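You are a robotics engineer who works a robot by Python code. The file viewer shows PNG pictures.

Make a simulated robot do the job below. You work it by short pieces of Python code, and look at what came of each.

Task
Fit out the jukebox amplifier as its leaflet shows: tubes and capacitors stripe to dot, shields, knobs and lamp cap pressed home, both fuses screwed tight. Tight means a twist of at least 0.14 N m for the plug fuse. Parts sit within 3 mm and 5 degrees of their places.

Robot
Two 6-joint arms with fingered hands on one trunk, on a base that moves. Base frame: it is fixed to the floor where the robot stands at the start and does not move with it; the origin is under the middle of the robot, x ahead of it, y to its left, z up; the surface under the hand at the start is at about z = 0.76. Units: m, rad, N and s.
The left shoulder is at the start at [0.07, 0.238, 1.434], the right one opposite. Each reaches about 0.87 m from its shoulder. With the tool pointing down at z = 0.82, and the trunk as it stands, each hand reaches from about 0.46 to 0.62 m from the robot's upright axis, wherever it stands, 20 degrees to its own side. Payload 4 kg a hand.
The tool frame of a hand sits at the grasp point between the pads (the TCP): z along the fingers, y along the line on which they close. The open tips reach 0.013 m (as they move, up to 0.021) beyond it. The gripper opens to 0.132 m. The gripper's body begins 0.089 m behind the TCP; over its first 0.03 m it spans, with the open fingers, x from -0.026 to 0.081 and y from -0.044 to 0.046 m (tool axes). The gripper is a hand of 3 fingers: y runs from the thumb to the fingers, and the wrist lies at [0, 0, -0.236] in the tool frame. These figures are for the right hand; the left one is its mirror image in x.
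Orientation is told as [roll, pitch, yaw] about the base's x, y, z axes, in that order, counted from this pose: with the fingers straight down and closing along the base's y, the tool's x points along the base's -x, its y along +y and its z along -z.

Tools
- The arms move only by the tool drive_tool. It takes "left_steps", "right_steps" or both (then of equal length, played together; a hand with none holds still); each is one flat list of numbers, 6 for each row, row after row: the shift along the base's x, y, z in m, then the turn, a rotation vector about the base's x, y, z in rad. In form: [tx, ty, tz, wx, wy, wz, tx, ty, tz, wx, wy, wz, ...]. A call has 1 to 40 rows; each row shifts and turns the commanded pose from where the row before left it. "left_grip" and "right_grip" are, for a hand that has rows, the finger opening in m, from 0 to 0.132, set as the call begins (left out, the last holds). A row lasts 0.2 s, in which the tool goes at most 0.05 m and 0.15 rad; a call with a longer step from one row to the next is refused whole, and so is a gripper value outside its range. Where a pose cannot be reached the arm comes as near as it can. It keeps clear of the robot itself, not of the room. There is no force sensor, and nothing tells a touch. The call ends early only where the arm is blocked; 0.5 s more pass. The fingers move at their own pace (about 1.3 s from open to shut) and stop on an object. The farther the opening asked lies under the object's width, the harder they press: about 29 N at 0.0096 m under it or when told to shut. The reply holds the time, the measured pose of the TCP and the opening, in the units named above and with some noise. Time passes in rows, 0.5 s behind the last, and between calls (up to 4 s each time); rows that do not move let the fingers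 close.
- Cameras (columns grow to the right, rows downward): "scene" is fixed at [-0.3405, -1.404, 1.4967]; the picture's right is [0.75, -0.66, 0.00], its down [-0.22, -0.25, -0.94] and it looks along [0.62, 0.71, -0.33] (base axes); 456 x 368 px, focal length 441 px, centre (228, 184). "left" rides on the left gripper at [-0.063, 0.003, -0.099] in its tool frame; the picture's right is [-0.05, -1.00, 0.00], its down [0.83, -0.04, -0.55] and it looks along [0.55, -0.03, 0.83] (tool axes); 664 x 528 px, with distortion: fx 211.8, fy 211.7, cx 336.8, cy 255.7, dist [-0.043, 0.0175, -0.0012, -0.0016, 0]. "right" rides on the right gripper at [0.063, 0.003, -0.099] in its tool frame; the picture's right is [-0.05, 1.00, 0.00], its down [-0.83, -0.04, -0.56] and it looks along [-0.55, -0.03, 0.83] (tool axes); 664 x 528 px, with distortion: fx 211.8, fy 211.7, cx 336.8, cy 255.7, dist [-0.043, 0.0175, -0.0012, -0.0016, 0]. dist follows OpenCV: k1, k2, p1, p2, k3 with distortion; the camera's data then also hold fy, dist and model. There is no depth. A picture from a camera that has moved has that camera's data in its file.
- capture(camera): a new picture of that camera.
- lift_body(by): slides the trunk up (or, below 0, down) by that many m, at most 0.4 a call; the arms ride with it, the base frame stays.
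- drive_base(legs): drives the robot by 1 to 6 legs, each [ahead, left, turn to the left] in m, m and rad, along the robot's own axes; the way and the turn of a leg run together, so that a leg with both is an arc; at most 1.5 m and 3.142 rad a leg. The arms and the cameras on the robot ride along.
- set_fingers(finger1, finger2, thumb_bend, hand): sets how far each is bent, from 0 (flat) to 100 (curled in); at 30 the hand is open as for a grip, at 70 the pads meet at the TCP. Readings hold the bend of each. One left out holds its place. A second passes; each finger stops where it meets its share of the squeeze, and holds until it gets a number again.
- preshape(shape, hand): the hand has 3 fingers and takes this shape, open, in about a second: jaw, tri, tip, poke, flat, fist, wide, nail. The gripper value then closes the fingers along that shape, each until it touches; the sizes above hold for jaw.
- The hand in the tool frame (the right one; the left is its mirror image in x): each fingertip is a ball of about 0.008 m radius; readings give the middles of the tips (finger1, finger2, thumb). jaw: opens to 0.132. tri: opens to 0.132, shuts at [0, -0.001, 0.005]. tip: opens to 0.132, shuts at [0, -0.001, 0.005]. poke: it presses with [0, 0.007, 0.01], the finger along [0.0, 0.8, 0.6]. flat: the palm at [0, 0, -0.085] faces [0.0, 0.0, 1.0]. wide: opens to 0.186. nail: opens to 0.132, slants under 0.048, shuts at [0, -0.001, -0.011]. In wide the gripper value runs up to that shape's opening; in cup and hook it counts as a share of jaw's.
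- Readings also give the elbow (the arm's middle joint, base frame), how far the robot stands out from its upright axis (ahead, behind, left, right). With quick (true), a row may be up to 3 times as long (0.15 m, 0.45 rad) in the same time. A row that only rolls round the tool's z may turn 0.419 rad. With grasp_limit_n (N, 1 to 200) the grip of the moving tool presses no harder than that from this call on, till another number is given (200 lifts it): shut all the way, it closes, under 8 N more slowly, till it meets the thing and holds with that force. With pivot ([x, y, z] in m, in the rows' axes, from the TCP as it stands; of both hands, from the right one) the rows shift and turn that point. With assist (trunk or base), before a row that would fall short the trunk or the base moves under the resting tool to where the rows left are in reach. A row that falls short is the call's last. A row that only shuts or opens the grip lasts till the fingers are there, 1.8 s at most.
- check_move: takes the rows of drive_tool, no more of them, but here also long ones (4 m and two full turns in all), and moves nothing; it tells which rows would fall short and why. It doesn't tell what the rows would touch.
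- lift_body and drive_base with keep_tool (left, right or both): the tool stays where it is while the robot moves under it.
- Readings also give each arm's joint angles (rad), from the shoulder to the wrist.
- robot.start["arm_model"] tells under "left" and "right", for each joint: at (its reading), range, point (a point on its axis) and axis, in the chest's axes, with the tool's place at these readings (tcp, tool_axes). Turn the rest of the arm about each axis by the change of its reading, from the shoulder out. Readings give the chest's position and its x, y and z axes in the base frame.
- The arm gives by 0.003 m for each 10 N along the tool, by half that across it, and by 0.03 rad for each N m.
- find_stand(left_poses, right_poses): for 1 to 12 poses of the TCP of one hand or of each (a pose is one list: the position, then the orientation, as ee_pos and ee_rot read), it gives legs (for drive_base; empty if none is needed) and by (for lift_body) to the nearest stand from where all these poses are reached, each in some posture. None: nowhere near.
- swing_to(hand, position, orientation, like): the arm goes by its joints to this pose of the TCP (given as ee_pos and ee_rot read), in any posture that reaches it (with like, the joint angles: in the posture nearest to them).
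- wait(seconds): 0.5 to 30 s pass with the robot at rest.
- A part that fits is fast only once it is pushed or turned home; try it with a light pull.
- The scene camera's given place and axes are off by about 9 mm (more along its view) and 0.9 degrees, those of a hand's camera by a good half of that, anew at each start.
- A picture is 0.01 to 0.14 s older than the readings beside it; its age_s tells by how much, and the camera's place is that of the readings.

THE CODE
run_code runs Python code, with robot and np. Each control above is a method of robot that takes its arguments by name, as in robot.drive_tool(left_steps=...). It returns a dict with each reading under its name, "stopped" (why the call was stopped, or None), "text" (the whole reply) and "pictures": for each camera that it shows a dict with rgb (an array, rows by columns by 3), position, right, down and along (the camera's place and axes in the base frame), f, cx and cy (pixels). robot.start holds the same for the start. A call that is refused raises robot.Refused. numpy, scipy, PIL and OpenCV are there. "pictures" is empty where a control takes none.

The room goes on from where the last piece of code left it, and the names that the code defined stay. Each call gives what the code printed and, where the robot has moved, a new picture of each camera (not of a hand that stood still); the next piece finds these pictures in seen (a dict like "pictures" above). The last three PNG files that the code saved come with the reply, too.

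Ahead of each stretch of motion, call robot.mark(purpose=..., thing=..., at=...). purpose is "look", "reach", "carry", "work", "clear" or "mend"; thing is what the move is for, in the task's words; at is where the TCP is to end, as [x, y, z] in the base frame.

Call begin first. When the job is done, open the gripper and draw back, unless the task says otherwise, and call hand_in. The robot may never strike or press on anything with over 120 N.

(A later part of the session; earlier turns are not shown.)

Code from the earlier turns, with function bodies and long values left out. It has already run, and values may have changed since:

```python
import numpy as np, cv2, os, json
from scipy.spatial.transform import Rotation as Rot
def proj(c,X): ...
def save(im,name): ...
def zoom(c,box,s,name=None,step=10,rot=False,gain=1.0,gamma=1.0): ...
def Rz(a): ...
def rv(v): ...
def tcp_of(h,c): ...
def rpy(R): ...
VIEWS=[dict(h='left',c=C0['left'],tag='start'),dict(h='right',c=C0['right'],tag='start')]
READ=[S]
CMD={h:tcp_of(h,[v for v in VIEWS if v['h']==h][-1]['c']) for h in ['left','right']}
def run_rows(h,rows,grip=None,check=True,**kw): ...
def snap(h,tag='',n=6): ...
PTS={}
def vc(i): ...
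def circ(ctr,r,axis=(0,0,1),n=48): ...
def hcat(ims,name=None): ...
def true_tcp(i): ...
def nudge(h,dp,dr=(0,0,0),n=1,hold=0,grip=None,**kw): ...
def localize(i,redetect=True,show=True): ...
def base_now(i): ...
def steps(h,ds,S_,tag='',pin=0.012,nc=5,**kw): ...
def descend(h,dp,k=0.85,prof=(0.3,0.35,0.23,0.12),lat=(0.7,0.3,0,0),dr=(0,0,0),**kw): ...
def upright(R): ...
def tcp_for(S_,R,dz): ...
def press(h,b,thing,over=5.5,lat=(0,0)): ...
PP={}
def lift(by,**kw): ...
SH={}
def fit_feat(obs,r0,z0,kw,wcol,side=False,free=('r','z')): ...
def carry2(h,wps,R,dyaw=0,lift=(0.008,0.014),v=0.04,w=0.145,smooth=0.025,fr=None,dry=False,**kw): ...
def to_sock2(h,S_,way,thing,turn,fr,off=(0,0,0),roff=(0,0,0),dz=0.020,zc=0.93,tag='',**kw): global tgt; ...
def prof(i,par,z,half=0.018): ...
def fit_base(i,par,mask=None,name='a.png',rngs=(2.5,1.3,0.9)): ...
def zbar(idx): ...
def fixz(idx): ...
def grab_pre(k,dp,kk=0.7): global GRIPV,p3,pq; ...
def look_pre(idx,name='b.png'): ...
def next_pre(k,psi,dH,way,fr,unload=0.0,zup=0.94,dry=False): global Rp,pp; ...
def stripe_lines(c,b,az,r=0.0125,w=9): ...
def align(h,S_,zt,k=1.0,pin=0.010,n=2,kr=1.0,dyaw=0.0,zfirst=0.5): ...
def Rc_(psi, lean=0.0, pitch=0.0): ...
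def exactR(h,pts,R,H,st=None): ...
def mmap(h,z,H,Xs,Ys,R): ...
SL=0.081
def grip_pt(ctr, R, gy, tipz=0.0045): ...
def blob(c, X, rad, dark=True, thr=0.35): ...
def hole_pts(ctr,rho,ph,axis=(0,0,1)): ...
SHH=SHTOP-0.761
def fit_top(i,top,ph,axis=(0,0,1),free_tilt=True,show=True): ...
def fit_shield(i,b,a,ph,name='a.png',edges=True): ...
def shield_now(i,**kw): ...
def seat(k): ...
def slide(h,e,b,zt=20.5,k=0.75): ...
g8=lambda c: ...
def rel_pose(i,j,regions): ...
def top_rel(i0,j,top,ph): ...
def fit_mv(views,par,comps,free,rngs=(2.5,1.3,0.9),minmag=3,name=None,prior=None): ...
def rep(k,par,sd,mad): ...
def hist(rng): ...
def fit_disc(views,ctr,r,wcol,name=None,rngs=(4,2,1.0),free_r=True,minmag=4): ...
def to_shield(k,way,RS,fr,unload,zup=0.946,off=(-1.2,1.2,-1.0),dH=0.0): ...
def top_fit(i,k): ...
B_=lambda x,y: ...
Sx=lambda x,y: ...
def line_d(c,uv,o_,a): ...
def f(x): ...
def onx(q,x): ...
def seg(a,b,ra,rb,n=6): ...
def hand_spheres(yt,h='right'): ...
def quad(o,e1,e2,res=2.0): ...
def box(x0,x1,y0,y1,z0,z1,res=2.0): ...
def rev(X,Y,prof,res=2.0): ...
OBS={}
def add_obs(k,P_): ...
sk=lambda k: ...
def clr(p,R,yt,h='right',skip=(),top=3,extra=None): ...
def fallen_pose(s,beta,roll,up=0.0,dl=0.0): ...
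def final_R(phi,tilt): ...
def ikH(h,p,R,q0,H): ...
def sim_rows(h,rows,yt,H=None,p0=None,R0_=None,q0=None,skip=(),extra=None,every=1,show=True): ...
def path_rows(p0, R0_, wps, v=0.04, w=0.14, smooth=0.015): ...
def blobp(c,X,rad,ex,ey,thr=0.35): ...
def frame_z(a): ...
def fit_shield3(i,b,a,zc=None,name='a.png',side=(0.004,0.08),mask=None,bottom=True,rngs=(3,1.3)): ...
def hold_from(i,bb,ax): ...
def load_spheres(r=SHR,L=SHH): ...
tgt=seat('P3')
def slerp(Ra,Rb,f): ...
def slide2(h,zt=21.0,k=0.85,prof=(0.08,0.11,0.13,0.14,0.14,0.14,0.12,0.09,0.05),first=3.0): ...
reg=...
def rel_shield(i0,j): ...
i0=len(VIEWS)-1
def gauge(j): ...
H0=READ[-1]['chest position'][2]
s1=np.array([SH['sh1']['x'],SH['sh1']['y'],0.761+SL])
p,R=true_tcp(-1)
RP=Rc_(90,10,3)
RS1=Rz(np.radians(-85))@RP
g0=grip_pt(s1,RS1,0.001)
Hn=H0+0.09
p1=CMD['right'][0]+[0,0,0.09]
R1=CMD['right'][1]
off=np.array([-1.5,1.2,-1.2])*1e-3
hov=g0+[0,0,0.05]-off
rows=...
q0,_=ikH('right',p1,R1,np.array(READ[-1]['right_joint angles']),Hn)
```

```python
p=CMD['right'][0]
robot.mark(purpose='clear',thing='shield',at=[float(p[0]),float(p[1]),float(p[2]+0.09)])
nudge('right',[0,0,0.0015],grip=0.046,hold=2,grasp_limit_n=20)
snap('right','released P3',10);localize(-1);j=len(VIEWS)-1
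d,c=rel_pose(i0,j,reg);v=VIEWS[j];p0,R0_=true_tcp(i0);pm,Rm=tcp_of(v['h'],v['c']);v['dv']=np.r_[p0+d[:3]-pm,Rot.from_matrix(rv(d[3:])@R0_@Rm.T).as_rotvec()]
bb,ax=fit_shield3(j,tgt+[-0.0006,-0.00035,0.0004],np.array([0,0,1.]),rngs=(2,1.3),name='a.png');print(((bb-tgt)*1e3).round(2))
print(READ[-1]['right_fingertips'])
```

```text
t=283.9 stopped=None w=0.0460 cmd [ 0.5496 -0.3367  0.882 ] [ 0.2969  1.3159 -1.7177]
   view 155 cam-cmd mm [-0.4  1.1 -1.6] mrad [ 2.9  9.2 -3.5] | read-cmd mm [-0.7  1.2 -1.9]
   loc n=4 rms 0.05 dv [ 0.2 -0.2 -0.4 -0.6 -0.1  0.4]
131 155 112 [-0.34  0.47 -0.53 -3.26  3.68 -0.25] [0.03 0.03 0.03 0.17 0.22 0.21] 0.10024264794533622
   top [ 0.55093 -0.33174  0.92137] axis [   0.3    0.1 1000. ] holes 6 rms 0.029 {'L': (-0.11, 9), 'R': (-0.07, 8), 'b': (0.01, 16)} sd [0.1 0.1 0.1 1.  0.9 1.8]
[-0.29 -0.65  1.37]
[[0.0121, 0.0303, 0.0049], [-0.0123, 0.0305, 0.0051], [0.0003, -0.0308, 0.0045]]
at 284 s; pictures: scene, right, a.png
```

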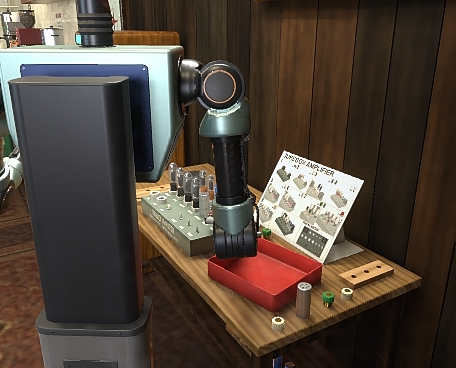

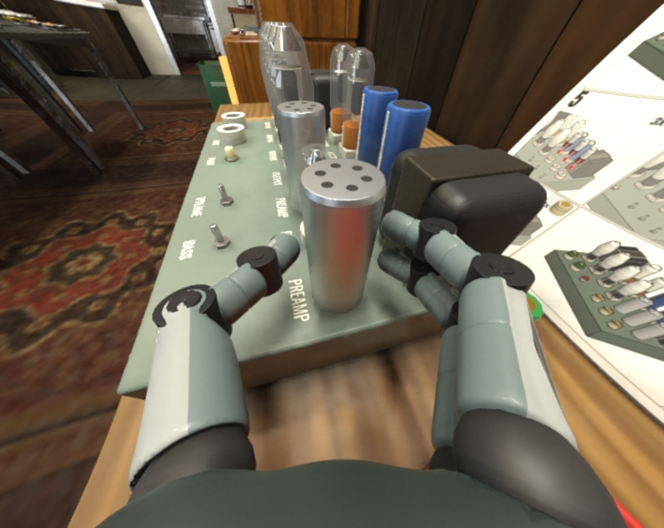

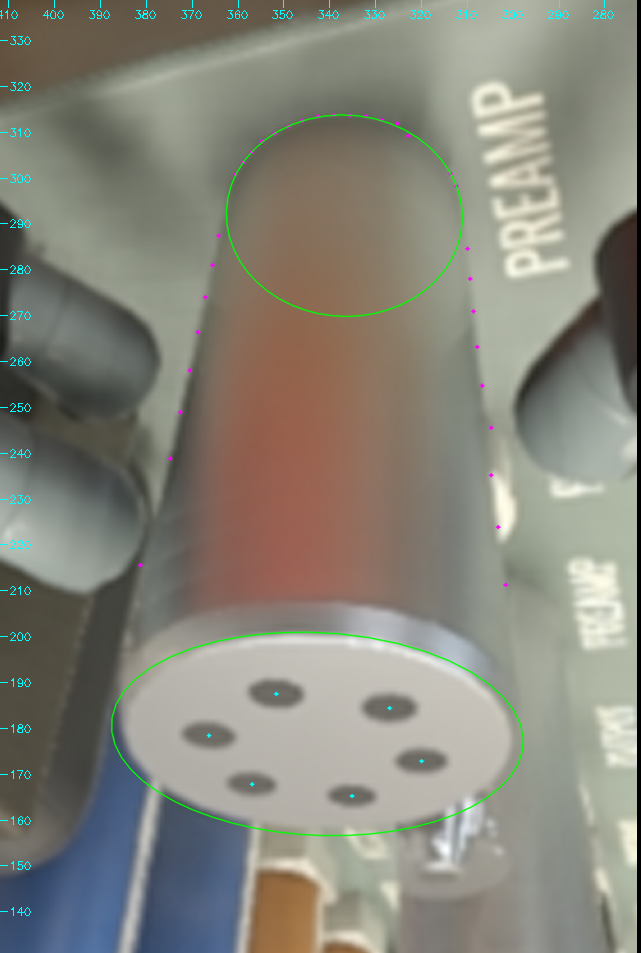

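```python
lift(0.09)
p1,R1=CMD['right'];Hn=READ[-1]['chest position'][2]
hov=g0+[0,0,0.068]-off
rows=path_rows(p1,R1,[([0.535,-0.42,0.975],slerp(R1,RS1,0.2)),([0.48,-0.73,0.935],slerp(R1,RS1,0.95)),(hov,RS1)],v=0.04,w=0.14,smooth=0.02)
print(robot.check_move(right_steps=[float(x) for x in rows.ravel()])['text'])
_=sim_rows('right',rows,36,every=3)
robot.mark(purpose='reach',thing='shield',at=[float(x) for x in g0])
run_rows('right',rows,grip=0.056)
snap('right','hover sh1',8)
```

```text
285.6 None chest [0.0163, -0.5997, 1.4654] moved 0.0898 [-0.913, 0.027]
every row is in reach
right fingertips at the last pose, as now bent (base frame): [[0.459, -0.75, 0.901], [0.482, -0.752, 0.905], [0.464, -0.814, 0.907]]
0 [  -4. -225.  973.] [-0.2   0.15  1.5   1.65 -0.33 -0.13] dq 0.15  [(41.0, 'P3', 'th0'), (43.0, 'trR', 'f20')]
3 [  -4. -302.  974.] [-0.35  0.43  1.71  1.32 -0.51  0.15] dq 0.09  [(85.7, 'P3', 'th0'), (87.4, 'trR', 'f20')]
6 [  -5. -380.  964.] [-0.47  0.69  1.83  1.23 -0.64  0.14] dq 0.09  [(177.8, 'table', 'th0'), (inf, 'B', 'f10')]
9 [  -5. -457.  954.] [-0.61  0.93  1.93  1.11 -0.73  0.13] dq 0.08  [(168.1, 'table', 'th0'), (inf, 'B', 'f10')]
12 [  -5. -534.  945.] [-0.78  1.12  2.03  0.89 -0.81  0.14] dq 0.09  [(104.1, 'sh1', 'th0'), (109.0, 'tray', 'th0')]
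15 [  -5. -612.  934.] [-0.92  1.15  2.1   0.58 -0.96  0.1 ] dq 0.11  [(70.4, 'sh1', 'th0'), (103.2, 'tray', 'f10')]
18 [  -8. -664.  911.] [-1.02  1.11  2.05  0.43 -0.92  0.06] dq 0.01  [(47.1, 'sh1', 'f10'), (76.6, 'tray', 'f10')]
worst (41.0, 'P3', 'th0', 0)
t=290.6 stopped=None w=0.0549 cmd [ 0.4683 -0.7826  0.9112] [-0.0529 -0.1745 -0.0805]
   view 156 cam-cmd mm [-1.4 -0.6 -1.6] mrad [ 3.1  0.6 -0.3] | read-cmd mm [-1.6  0.2 -3.2]
at 291 s; pictures: scene, right, left
```

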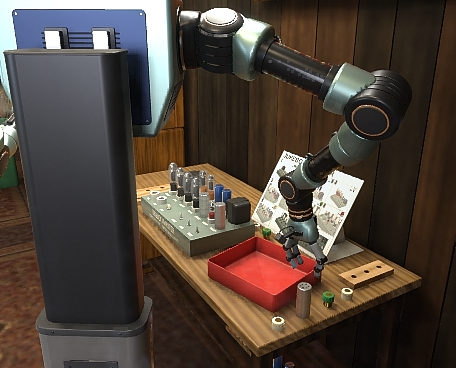

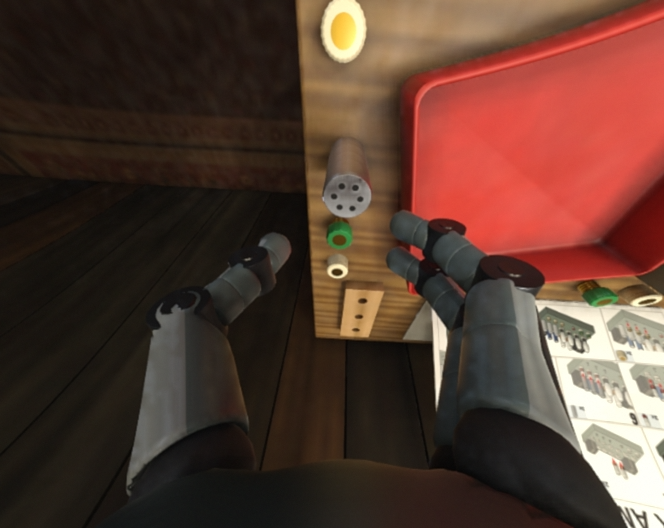

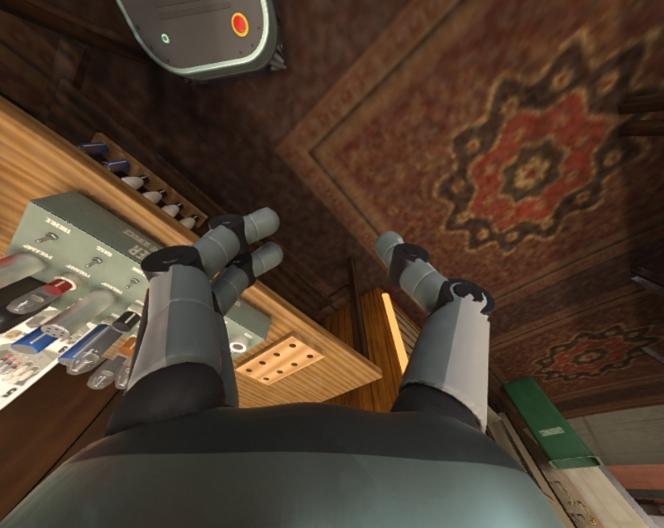

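```python
j=len(VIEWS)-1
x=top_fit(j,'sh1');print(x[:3]-[SH['sh1']['x'],SH['sh1']['y'],0.761+SHH])
p,R=true_tcp(j);top=x[:3]
g=grip_pt([top[0],top[1],top[2]-(SHH-SL)],RS1,0.001);dp=g-p;print(dp*1e3)
c=vc(j)
save(hcat([zoom(c,(305,130,385,290),5),zoom(c,(310,0,380,70),6),zoom(c,(570,265,664,320),6)]),'a.png')
```

```text
top [ 0.4676 -0.78    0.8509] ph 17.7 tilt [-0. -0.] n 6 rms 0.037 sd [0.1 0.  0.2 1.6 0.1 0.1]
[-0.00008767  0.00075841  0.00099256]
[ -0.15687979   2.53877012 -66.62164112]
at 291 s; pictures: a.png
```

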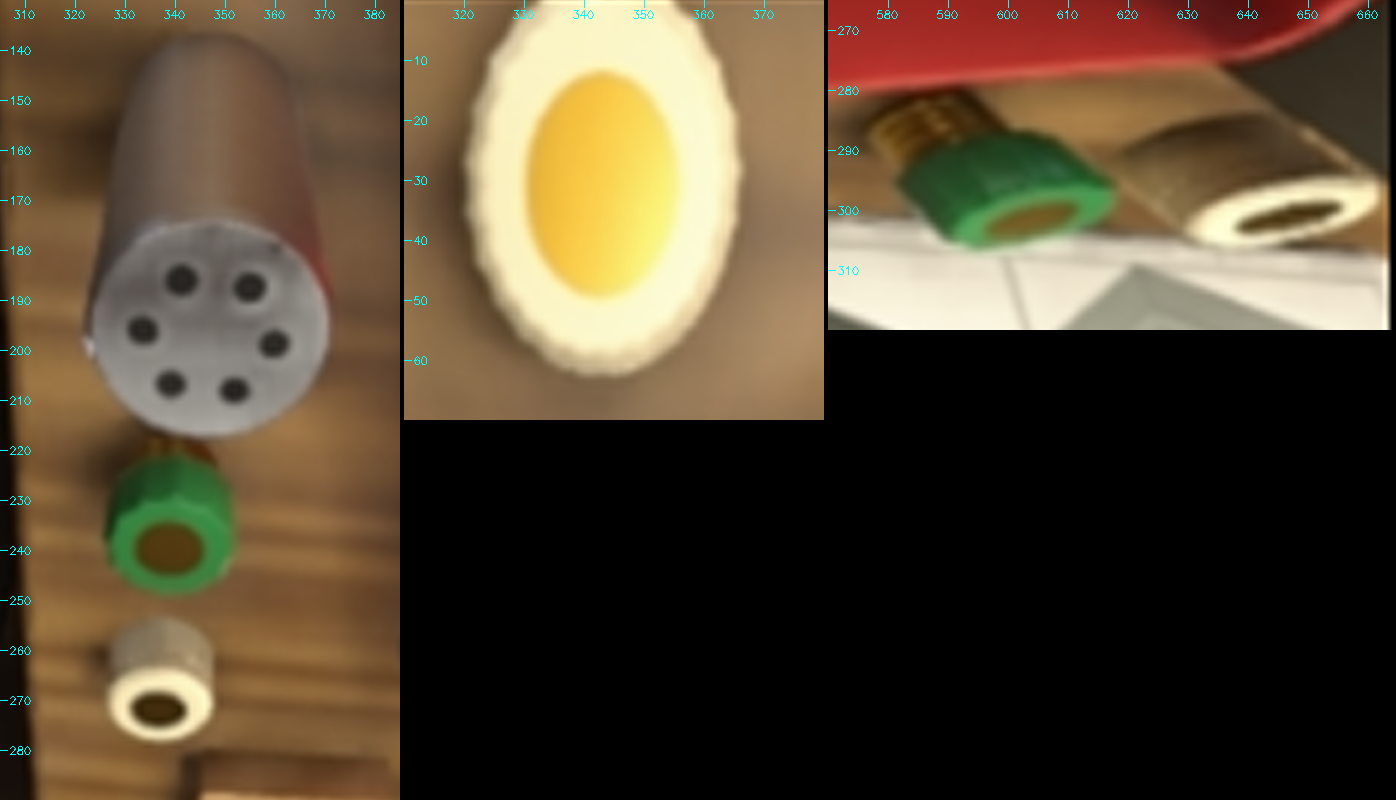

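```python
descend('right',dp,k=0.7,prof=(0.2,0.3,0.25,0.17,0.08),lat=(0.6,0.4,0,0,0))
snap('right','pre sh1',8);j=len(VIEWS)-1
bb,ax=fit_shield3(j,np.r_[top[:2],top[2]-SHH],np.array([0,0,1.]),name='a.png')
p,R=true_tcp(j);tp=bb+ax*SHH;print('top in tool',(R.T@(tp-p)*1e3).round(1),'want',(RS1.T@(top-g)*1e3).round(1))
```

```text
t=292.1 stopped=None w=0.0549 cmd [ 0.4682 -0.7809  0.8446] [-0.0529 -0.1745 -0.0805]
   view 157 cam-cmd mm [-2.1  0.7 -2. ] mrad [ 1.7 -1.   1. ] | read-cmd mm [-2.1  1.8 -1.8]
   top [ 0.46676 -0.77957  0.85057] axis [  -0.    2. 1000.] holes 5 rms 0.062 {'L': (-0.27, 9), 'R': (0.01, 9), 'b': (-0.0, 12)} sd [0.1 0.  0.1 1.4 1.9 2.1]
top in tool [-1.9  0.2 -7.8] want [-2.2  0.4 -7.7]
at 292 s; pictures: scene, right, a.png
```

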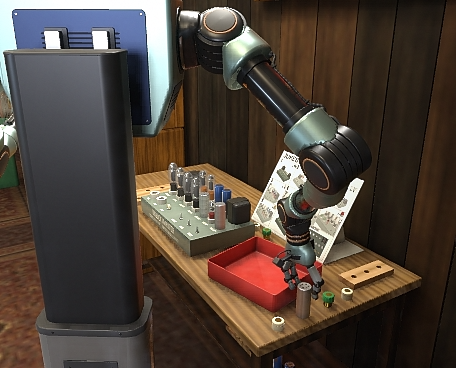

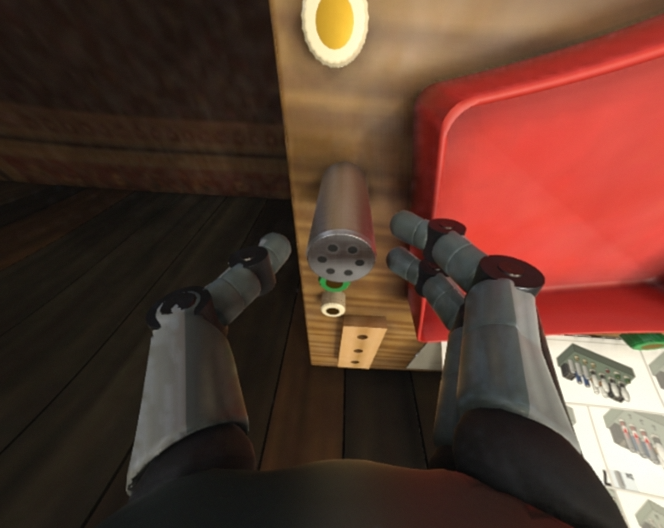

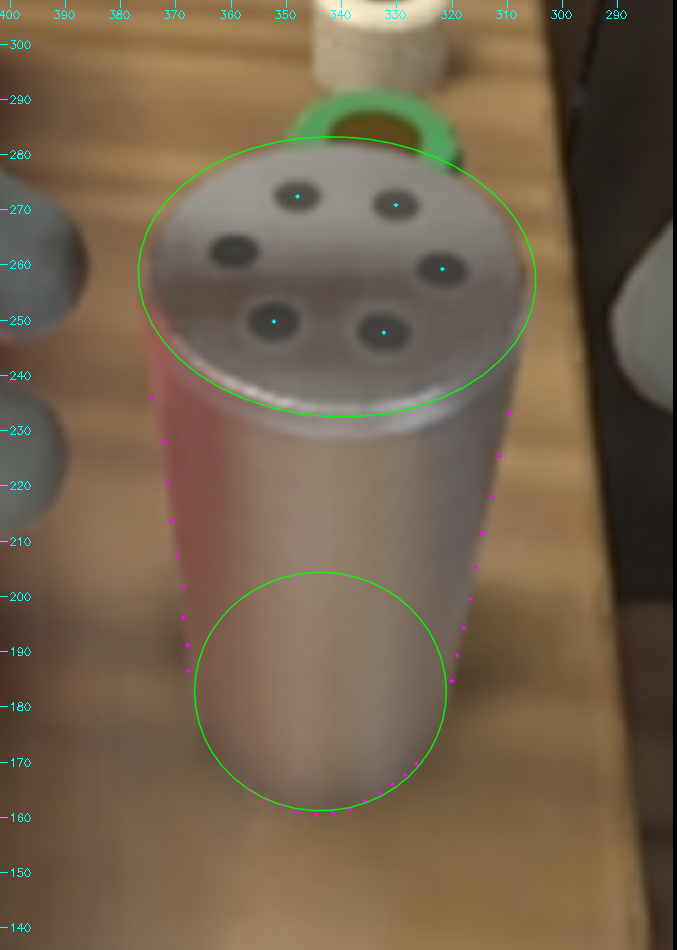

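```python
nudge('right',[0,0,0],grip=0.0,grasp_limit_n=22,hold=1)
snap('right','grip sh1',8);j=len(VIEWS)-1
bb,ax=fit_shield3(j,bb,ax,name='a.png',side=(0.004,0.06));hold_from(j,bb,ax);print(READ[-1]['right_fingertips'])
OBS.pop('sh1')
tgt=seat('P2')
RP=Rc_(90,10,3);Ru=upright(RP);print(rpy(Ru),rpy(RP))
ph=tcp_for(tgt,Ru,0.095);print(ph)
p0,R0_=CMD['right']
rows=path_rows(p0,R0_,[(p0+[0,0,0.012],R0_),(p0+[0.004,0.008,0.08],R0_),([0.50,-0.62,1.0],slerp(R0_,Ru,0.35)),([0.552,-0.36,1.02],slerp(R0_,Ru,0.97)),(ph-off+[0,-0.004,0.008],Ru),(ph-off,Ru)],v=0.04,w=0.14,smooth=0.02)
print(len(rows),robot.check_move(right_steps=[float(x) for x in rows.ravel()])['text'])
_=sim_rows('right',rows,26,extra=load_spheres())
```

```text
t=294.2 stopped=None w=0.0299 cmd [ 0.4682 -0.7809  0.8446] [-0.0529 -0.1745 -0.0805]
   view 158 cam-cmd mm [-0.9  2.  -2.4] mrad [ 3.9  2.3 -0.5] | read-cmd mm [-1.3  2.  -0.9]
   top [ 0.46673 -0.77647  0.85104] axis [-12.3  47.3 998.8] holes 5 rms 0.086 {'L': (-0.11, 9), 'R': (0.07, 9), 'b': (-0.03, 15)} sd [0.2 0.  0.2 1.2 1.7 2. ]
   hold [13.08  2.11 78.86] [-0.1549 -0.0023 -0.9879]
[[0.0123, 0.0242, 0.0052], [-0.0115, 0.0225, 0.0051], [0.0006, -0.0227, 0.0035]]
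[-0.00238673 -0.15554517  1.39470164] [-0.05289779 -0.1744522   1.40300022]
[ 0.56305573 -0.27451121  1.00602071]
18 every row is in reach
right fingertips at the last pose, as now bent (base frame): [[0.538, -0.281, 0.998], [0.543, -0.258, 1.002], [0.586, -0.278, 1.001]]
0 [  -8. -661.  865.] [-0.84  0.79  1.89  0.39 -0.97 -0.26] dq 0.09  [(36.9, 'tray', 'load'), (49.6, 'fuse1', 'load')]
1 [  -6. -656.  903.] [-0.94  0.99  2.02  0.44 -0.98 -0.07] dq 0.20  [(34.7, 'tray', 'load'), (56.2, 'fuse1', 'load')]
2 [  -5. -639.  932.] [-0.99  1.17  2.12  0.47 -0.98  0.05] dq 0.17  [(35.6, 'tray', 'load'), (75.6, 'fuse1', 'load')]
3 [  -5. -604.  948.] [-0.88  1.12  2.16  0.51 -1.08 -0.12] dq 0.17  [(47.1, 'tray', 'load'), (98.3, 'fuse1', 'load')]
4 [  -5. -570.  965.] [-0.76  1.03  2.19  0.54 -1.21 -0.32] dq 0.20  [(66.2, 'tray', 'load'), (188.5, 'table', 'f10')]
5 [  -5. -536.  982.] [-0.62  0.91  2.21  0.55 -1.36 -0.52] dq 0.20  [(93.5, 'tray', 'load'), (205.2, 'table', 'f10')]
6 [  -4. -501.  998.] [-0.48  0.78  2.21  0.53 -1.5  -0.73] dq 0.21  [(221.5, 'table', 'f10'), (inf, 'B', 'f10')]
7 [  -4. -464. 1003.] [-0.34  0.6   2.17  0.46 -1.63 -0.98] dq 0.25  [(226.4, 'table', 'f10'), (inf, 'B', 'f10')]
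8 [  -3. -426. 1005.] [-0.21  0.45  2.11  0.38 -1.71 -1.21] dq 0.23  [(229.4, 'table', 'f10'), (inf, 'B', 'f10')]
9 [  -2. -388. 1008.] [-0.09  0.33  2.03  0.3  -1.77 -1.42] dq 0.21  [(114.0, 'tray', 'load'), (232.4, 'table', 'f10')]
10 [  -1. -350. 1011.] [ 0.02  0.23  1.94  0.23 -1.8  -1.61] dq 0.19  [(109.0, 'P3', 'load'), (110.0, 'tray', 'load')]
11 [   0. -312. 1014.] [ 0.12  0.15  1.84  0.18 -1.8  -1.78] dq 0.17  [(72.1, 'P3', 'load'), (84.4, 'trR', 'load')]
12 [   1. -274. 1017.] [ 0.23  0.08  1.72  0.14 -1.8  -1.93] dq 0.15  [(36.7, 'P3', 'load'), (55.7, 'trR', 'load')]
13 [   2. -236. 1020.] [ 0.33  0.03  1.58  0.1  -1.78 -2.06] dq 0.14  [(18.6, 'P3', 'load'), (39.7, 'trR', 'load')]
14 [   1. -198. 1018.] [ 0.43 -0.02  1.43  0.06 -1.73 -2.09] dq 0.15  [(17.0, 'P3', 'load'), (36.4, 'P2', 'load')]
15 [   1. -160. 1015.] [ 0.54 -0.06  1.25  0.02 -1.66 -2.1 ] dq 0.18  [(16.5, 'P3', 'load'), (19.7, 'P2', 'load')]
16 [   0. -150. 1009.] [ 0.57 -0.07  1.19  0.01 -1.62 -2.1 ] dq 0.07  [(16.9, 'P2', 'load'), (18.7, 'P3', 'load')]
17 [  -0. -148. 1007.] [ 0.57 -0.08  1.17  0.01 -1.61 -2.1 ] dq 0.02  [(16.1, 'P2', 'load'), (20.3, 'P3', 'load')]
worst (16.1, 'P2', 'load', 17)
at 294 s; pictures: scene, right, a.png
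```

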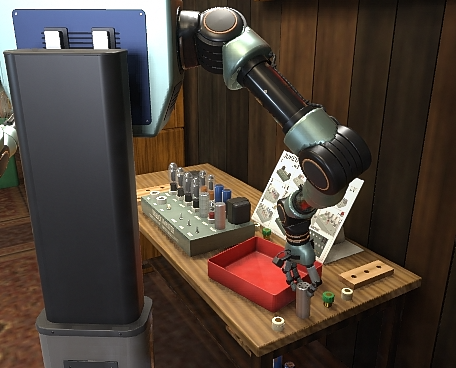

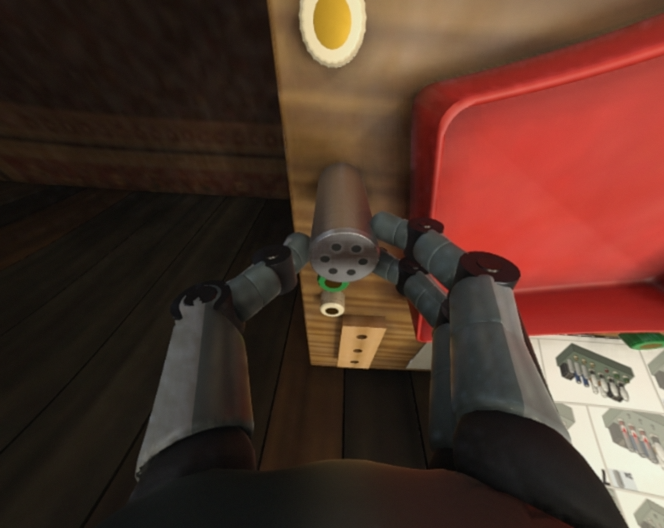

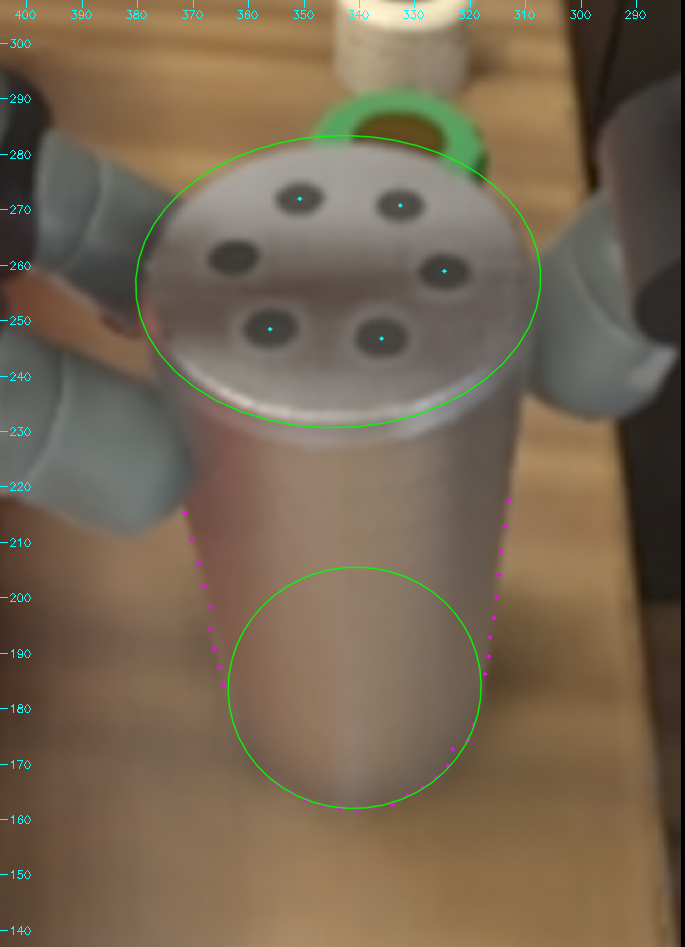

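```python
ph=tcp_for(tgt,Ru,0.100)
rows=path_rows(p0,R0_,[(p0+[0,0,0.015],R0_),(p0+[0.004,0.008,0.08],R0_),([0.50,-0.62,1.005],slerp(R0_,Ru,0.35)),([0.552,-0.36,1.032],slerp(R0_,Ru,0.97)),(ph-off+[0,-0.006,0.014],Ru),(ph-off,Ru)],v=0.038,w=0.14,smooth=0.015)
rows=np.r_[[rows[0]*0.35],[rows[0]*0.65],rows[1:]]
_=sim_rows('right',rows,26,extra=load_spheres(),show=False)
robot.mark(purpose='carry',thing='shield',at=[float(x) for x in tcp_for(tgt,Ru,0)])
run_rows('right',rows)
snap('right','hover sh P2',8);localize(-1);j=len(VIEWS)-1
bb,ax=fit_shield3(j,*base_now(j),name='a.png',side=(0.004,0.06));print(((bb-tgt)*1e3).round(2))
```

```text
worst (20.7, 'P2', 'load', 19)
t=299.3 stopped=None w=0.0294 cmd [ 0.5646 -0.2757  1.0122] [-0.0024 -0.1555  1.3947]
   view 159 cam-cmd mm [-1.5 -0.6 -1.8] mrad [-1.5  0.7 -0.6] | read-cmd mm [-1.5 -0.6 -1.6]
   loc n=7 rms 0.12 dv [-0.6  0.8 -0.2 -0.1  0.4  1.2]
   top [ 0.56072 -0.27574  1.01872] axis [  -1.1   -5.1 1000. ] holes 6 rms 0.040 {'L': (-0.11, 9), 'R': (-0.1, 9), 'b': (-0.02, 18)} sd [0.  0.1 0.1 1.3 0.9 2.1]
[-0.21 -0.42 98.72]
at 299 s; pictures: scene, right, a.png
```

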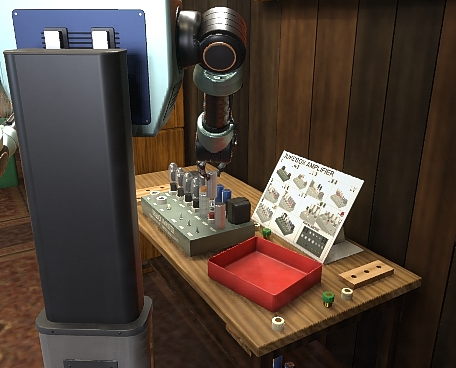

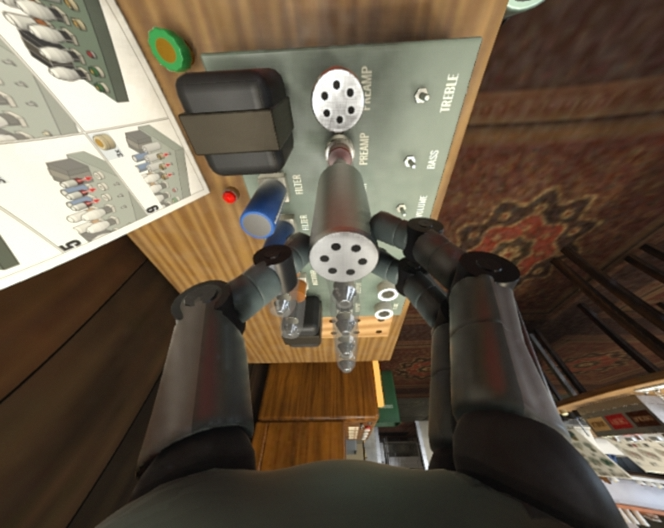

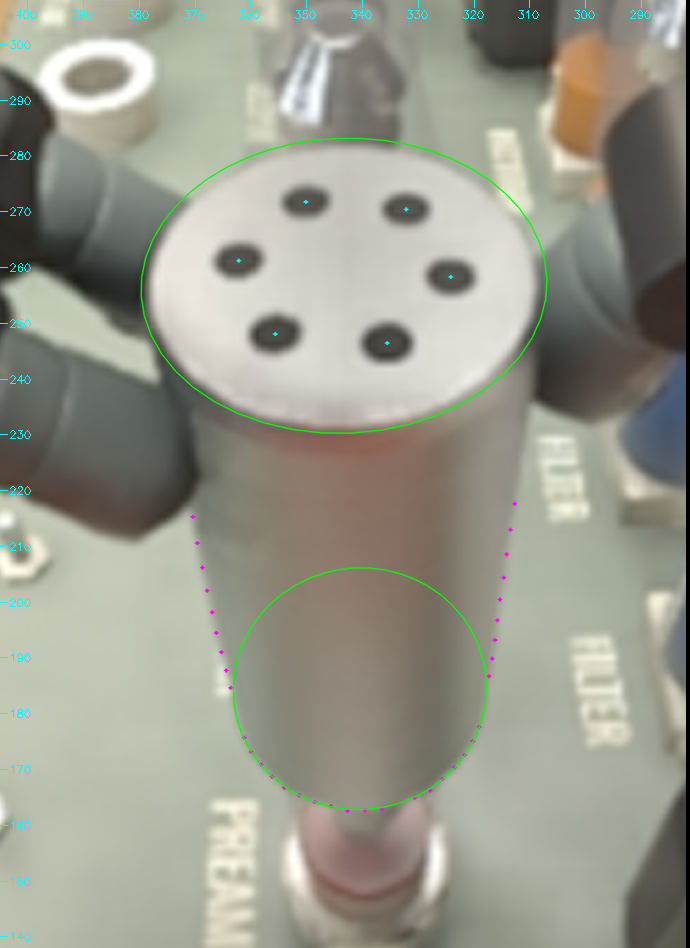

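```python
hold_from(j,bb,ax)
e,b=slide2('right',zt=20.5,k=0.6)
j=len(VIEWS)-1
bb,ax=fit_shield3(j,*base_now(j),name=None,side=(0.004,0.06));print(((bb-tgt)*1e3).round(2))
```

```text
hold [12.35  1.76 79.43] [-0.148  -0.0014 -0.989 ]
   slide [  0.21   0.42 -78.22] [0. 0. 0.]
t=301.7 stopped=None w=0.0295 cmd [ 0.5647 -0.2755  0.934 ] [-0.0024 -0.1555  1.3947]
   view 160 cam-cmd mm [-1.3  3.  -1.4] mrad [-2.7  2.8  0.2] | read-cmd mm [-1.   1.7 -2.4]
   loc n=8 rms 0.09 dv [ 0.7 -0.9 -0.8  1.  -0.6 -0.1]
   moved [  1.63   2.23 -78.37] [-0.1  1.1 -0.4] true-cmd [-0.61  2.16 -2.2 ] [-1.7  2.2  0.1]
   base over socket 20.3 mm, pins off [1.32 1.81] mm, tilt [ 0. -5.] mrad
   top [ 0.56253 -0.2737   0.94045] axis [  1.1 -12.3 999.9] holes 6 rms 0.018 {'L': (-0.05, 7), 'R': (-0.04, 9), 'b': (0.02, 12)} sd [0.  0.1 0.1 1.3 1.1 1.7]
[ 1.4   2.26 20.45]
at 302 s; pictures: scene, right
```

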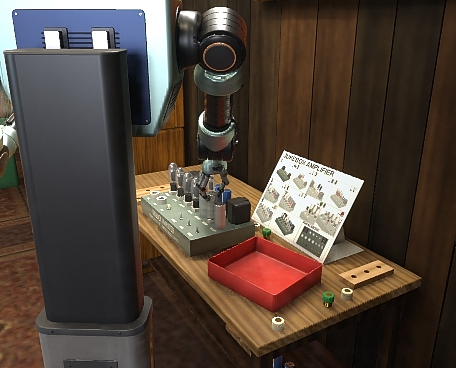

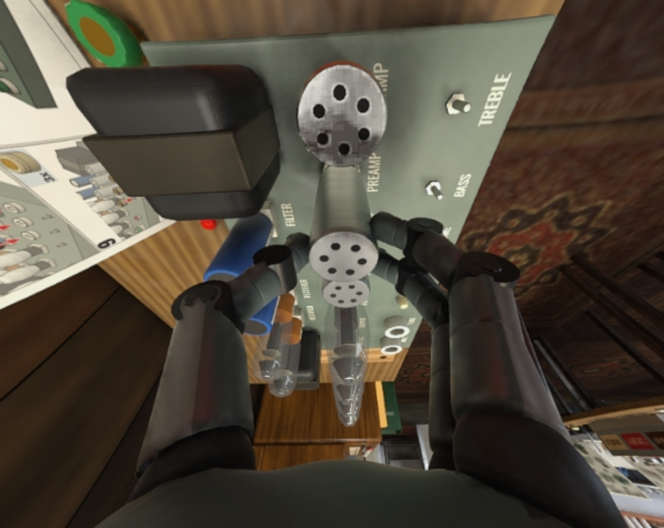

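```python
e,b=steps('right',[[-1.05,-1.55,-2.0]],tgt,pin=0,nc=8)
j=len(VIEWS)-1
bb,ax=fit_shield3(j,*base_now(j),name=None,side=(0.004,0.06),bottom=False);print(((bb-tgt)*1e3).round(2))
```

```text
t=302.3 stopped=None w=0.0295 cmd [ 0.5636 -0.277   0.932 ] [-0.0024 -0.1555  1.3947]
   view 161 cam-cmd mm [-0.6  2.4 -0.7] mrad [-1.6  0.9 -1.2] | read-cmd mm [-1.5  2.5 -1.1]
   loc n=7 rms 0.11 dv [-1.4 -0.4 -0.8 -0.5  0.9  1.6]
   moved [-2.39 -1.75 -1.3 ] [-0.4 -0.4  0.2] true-cmd [-1.96  1.96 -1.5 ] [-2.1  1.8  0.4]
   base over socket 19.0 mm, pins off [-1.04  0.03] mm, tilt [-0.4 -4.6] mrad
   top [ 0.56013 -0.27545  0.93916] axis [  1.6 -12.2 999.9] holes 6 rms 0.027 {'L': (-0.0, 9), 'R': (0.01, 9)} sd [0.  0.1 0.1 2.4 1.3 1.9]
[-1.05  0.5  19.16]
at 302 s; pictures: scene
```

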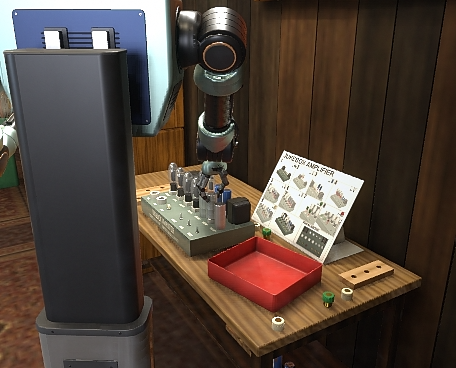

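```python
e,b=steps('right',[[0.4,-0.1,-3.5],[0,0,-4.0]],tgt,pin=0,nc=8)
j=len(VIEWS)-1
bb,ax=fit_shield3(j,*base_now(j),name=None,side=(0.004,0.06),bottom=False);print(((bb-tgt)*1e3).round(2))
```

```text
t=303.0 stopped=None w=0.0295 cmd [ 0.564  -0.2771  0.9245] [-0.0024 -0.1555  1.3947]
   view 162 cam-cmd mm [-0.3  0.9 -1.6] mrad [-2.5  1.4 -0.7] | read-cmd mm [-1.7  1.2 -1.2]
   loc n=6 rms 0.08 dv [-1.6  0.5  0.1  0.   0.3  1.8]
   moved [ 0.5  -0.68 -7.53] [-0.3 -0.1  0.7] true-cmd [-1.86  1.38 -1.53] [-2.4  1.7  1.1]
   base over socket 11.5 mm, pins off [-0.53 -0.68] mm, tilt [-0.5 -4.3] mrad
   top [ 0.56063 -0.2762   0.93165] axis [  0.3 -15.5 999.9] holes 6 rms 0.020 {'L': (0.03, 7), 'R': (-0.02, 9)} sd [0.  0.1 0.1 2.5 1.3 1.7]
[-0.43  0.05 11.65]
at 303 s; pictures: scene, right
```

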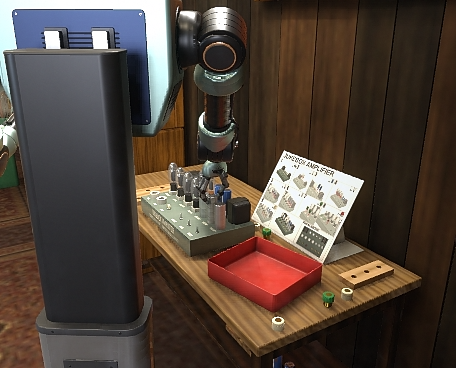

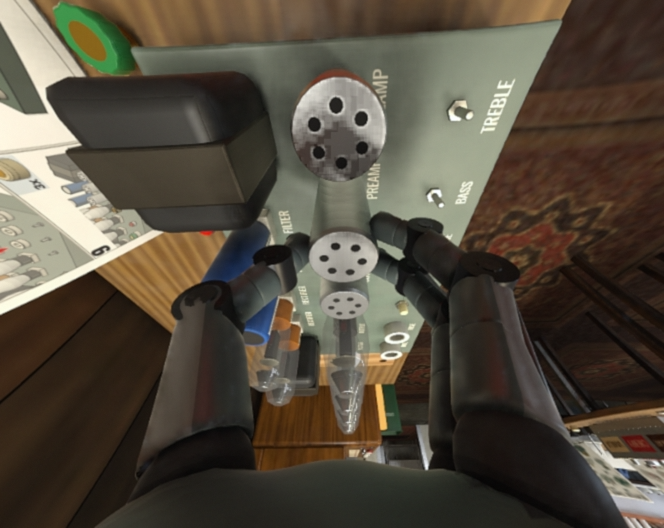

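```python
e,b=press('right',b,'shield',over=5.5,lat=(0,0.4))
j=len(VIEWS)-1
bb,ax=fit_shield3(j,*base_now(j),name=None,side=(0.004,0.06),bottom=False);print(((bb-tgt)*1e3).round(2),((bb+ax*SHH-tgt)*1e3).round(2))
```

```text
t=304.0 stopped=None w=0.0299 cmd [ 0.564  -0.2767  0.9075] [-0.0024 -0.1555  1.3947]
   view 163 cam-cmd mm [-0.9  1.7  3.6] mrad [ 3.  -2.6  0.3] | read-cmd mm [-2.4  2.5  3.9]
   loc n=5 rms 0.08 dv [-0.8  0.3 -0.2 -0.3  1.   0.5]
   moved [  0.22   1.   -12.1 ] [ 5.1 -3.3 -0.2] true-cmd [-1.64  1.98  3.38] [ 2.6 -1.6  0.8]
   base over socket -0.6 mm, pins off [0.   0.84] mm, tilt [-3.8 -9.4] mrad
   top [ 0.56081 -0.27505  0.92011] axis [  -2.7   -1.7 1000. ] holes 6 rms 0.023 {'L': (-0.09, 7), 'R': (-0.13, 9)} sd [0.  0.1 0.1 2.9 1.6 1.7]
[ 0.01 -0.04  0.11] [-0.23 -0.19 89.04]
at 304 s; pictures: scene, right
```

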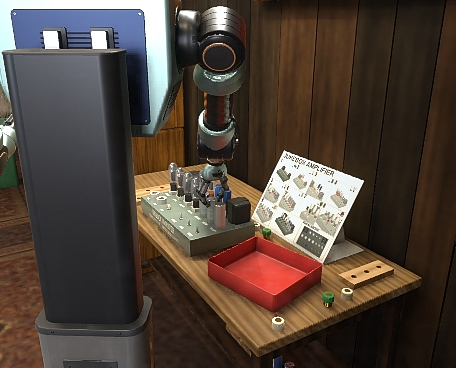

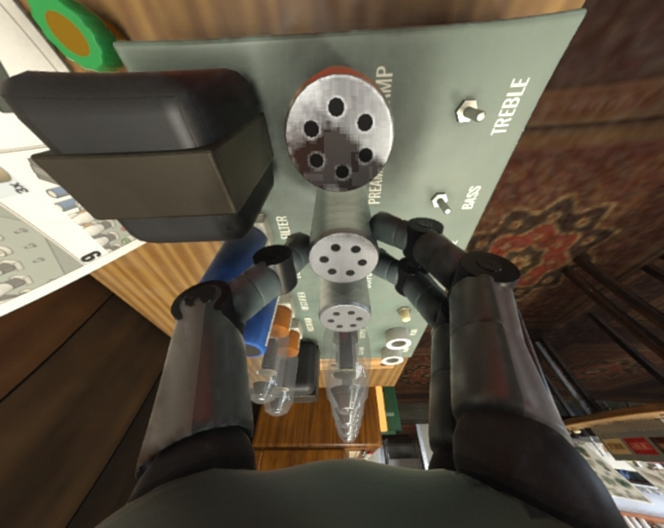

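```python
p=CMD['right'][0]
robot.mark(purpose='clear',thing='shield',at=[float(p[0]),float(p[1]),float(p[2]+0.05)])
nudge('right',[0,0,0.005],grip=0.044,hold=3,grasp_limit_n=20)
snap('right','released P2',10);localize(-1);j=len(VIEWS)-1
bb,ax=fit_shield3(j,tgt+[0,0,0.0005],np.array([0,0,1.]),name=None,side=(0.004,0.06),bottom=False);print(((bb-tgt)*1e3).round(2),((bb+ax*SHH-tgt)*1e3).round(2))
```

```text
t=305.2 stopped=None w=0.0442 cmd [ 0.564  -0.2767  0.9125] [-0.0024 -0.1555  1.3947]
   view 164 cam-cmd mm [-1.8  1.4 -1.9] mrad [-2.8  0.1 -1. ] | read-cmd mm [-1.6  1.4 -2.1]
   loc n=4 rms 0.10 dv [ 0.2  0.3 -0.5  0.1  0.1  1.6]
   top [ 0.56074 -0.27482  0.92145] axis [  -2.9   -1.9 1000. ] holes 6 rms 0.026 {'L': (-0.0, 8), 'R': (-0.02, 9)} sd [0.  0.1 0.1 3.3 1.5 1.7]
[-0.04  0.22  1.44] [-0.3   0.05 90.37]
at 305 s; pictures: scene, right
```

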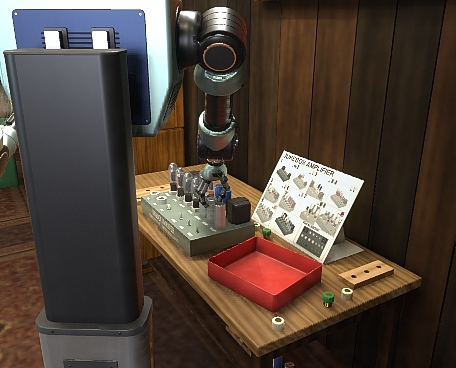

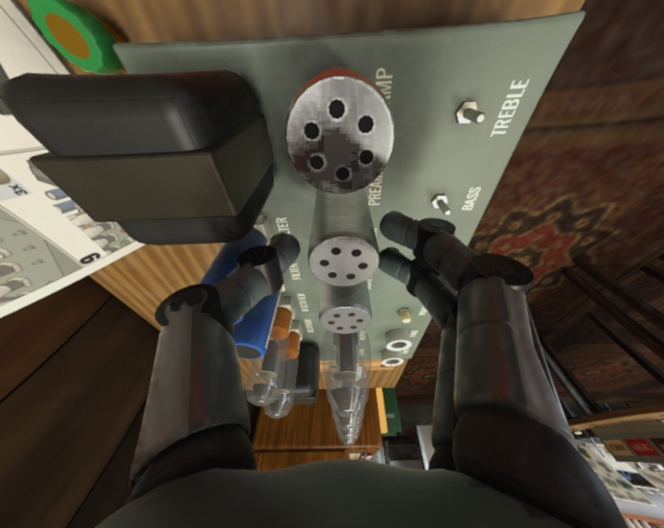

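```python
add_obs('P2',rev(-3.6,-147.7,[(18.9,831),(18.9,921),(0,921)]))
def best_views(P,hs=('right','left'),n=8,lo=4,maxang=62):
    out=[]
    for i,v in enumerate(VIEWS):
        if i<lo or v['h'] not in hs: continue
        c=vc(i);d=P-c['position'];L=np.linalg.norm(d);ang=np.degrees(np.arccos(d@c['along']/L))
        u=proj(c,P)
        if ang<maxang and 15<u[0]<650 and 15<u[1]<440: out.append((round(L,3),i,round(ang),round(np.degrees(np.arcsin(-d[2]/L)))))
    out.sort();return out[:n]
def gallery(P,vs,r=0.035,sz=300,ncol=5,name='a.png',gamma=0.8,L=None):
    ims=[]
    for i in vs:
        c=vc(i);u=proj(c,P);q=proj(c,circ(P,r,(P-c['position'])/np.linalg.norm(P-c['position'])));rr=np.abs(q-u).max()
        im=zoom(c,(u[0]-rr,u[1]-rr,u[0]+rr,u[1]+rr),sz/2/rr,step=0,gamma=gamma)
        if L:
            x0,y0=int(round(u[0]-rr)),int(round(u[1]-rr));s=sz/2/rr
            for pts,col in L:
                for w in (proj(c,pts)-[x0,y0])*s: cv2.circle(im,(int(round(w[0])),int(round(w[1]))),1,col,-1)
        o=np.zeros((sz,sz,3),np.uint8);h_,w_=min(sz,im.shape[0]),min(sz,im.shape[1]);o[:h_,:w_]=im[:h_,:w_]
        cv2.putText(o,str(i),(4,16),0,0.55,(0,255,255),1);ims.append(o)
    while len(ims)%ncol: ims.append(np.zeros((sz,sz,3),np.uint8))
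    save(np.vstack([np.hstack(ims[k:k+ncol]) for k in range(0,len(ims),ncol)]),name)
P=np.r_[PP['fuse1'][:2],0.78];bv=best_views(P,n=15);print(bv);gallery(P,[b[1] for b in bv],name='a.png')
P=np.array(PTS['U2']);bv=best_views(P,n=15);print(bv);gallery(P-[0,0,0.005],[b[1] for b in bv],name='b.png')
P=np.array(PTS['U1']);bv=best_views(P,n=15);print(bv);gallery(P-[0,0,0.005],[b[1] for b in bv],name='c.png')
```

```text
[(np.float64(0.223), 158, 4, 42), (np.float64(0.224), 157, 4, 42), (np.float64(0.248), 125, 52, 20), (np.float64(0.248), 126, 52, 20), (np.float64(0.262), 85, 22, 34), (np.float64(0.263), 86, 23, 33), (np.float64(0.268), 124, 48, 29), (np.float64(0.273), 156, 7, 52), (np.float64(0.295), 84, 15, 42), (np.float64(0.306), 93, 30, 28), (np.float64(0.306), 94, 30, 28), (np.float64(0.336), 92, 23, 36), (np.float64(0.342), 100, 40, 25), (np.float64(0.342), 101, 40, 25), (np.float64(0.365), 99, 34, 32)]
[(np.float64(0.186), 66, 48, 75), (np.float64(0.188), 73, 38, 70), (np.float64(0.194), 65, 47, 76), (np.float64(0.197), 72, 38, 71), (np.float64(0.201), 64, 46, 77), (np.float64(0.201), 71, 37, 72), (np.float64(0.207), 63, 46, 77), (np.float64(0.211), 70, 37, 73), (np.float64(0.219), 80, 36, 55), (np.float64(0.226), 79, 36, 57), (np.float64(0.233), 78, 35, 57), (np.float64(0.238), 77, 35, 58), (np.float64(0.294), 53, 42, 23), (np.float64(0.294), 54, 42, 23), (np.float64(0.294), 81, 32, 65)]
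[(np.float64(0.183), 73, 48, 76), (np.float64(0.191), 80, 38, 71), (np.float64(0.192), 72, 48, 76), (np.float64(0.197), 71, 47, 77), (np.float64(0.199), 79, 37, 72), (np.float64(0.206), 78, 37, 72), (np.float64(0.207), 70, 46, 78), (np.float64(0.21), 8, 51, 35), (np.float64(0.21), 9, 51, 35), (np.float64(0.21), 10, 51, 35), (np.float64(0.21), 11, 51, 35), (np.float64(0.21), 12, 51, 35), (np.float64(0.211), 7, 50, 35), (np.float64(0.213), 77, 37, 73), (np.float64(0.233), 53, 35, 29)]
at 305 s; pictures: a.png, b.png, c.png
```

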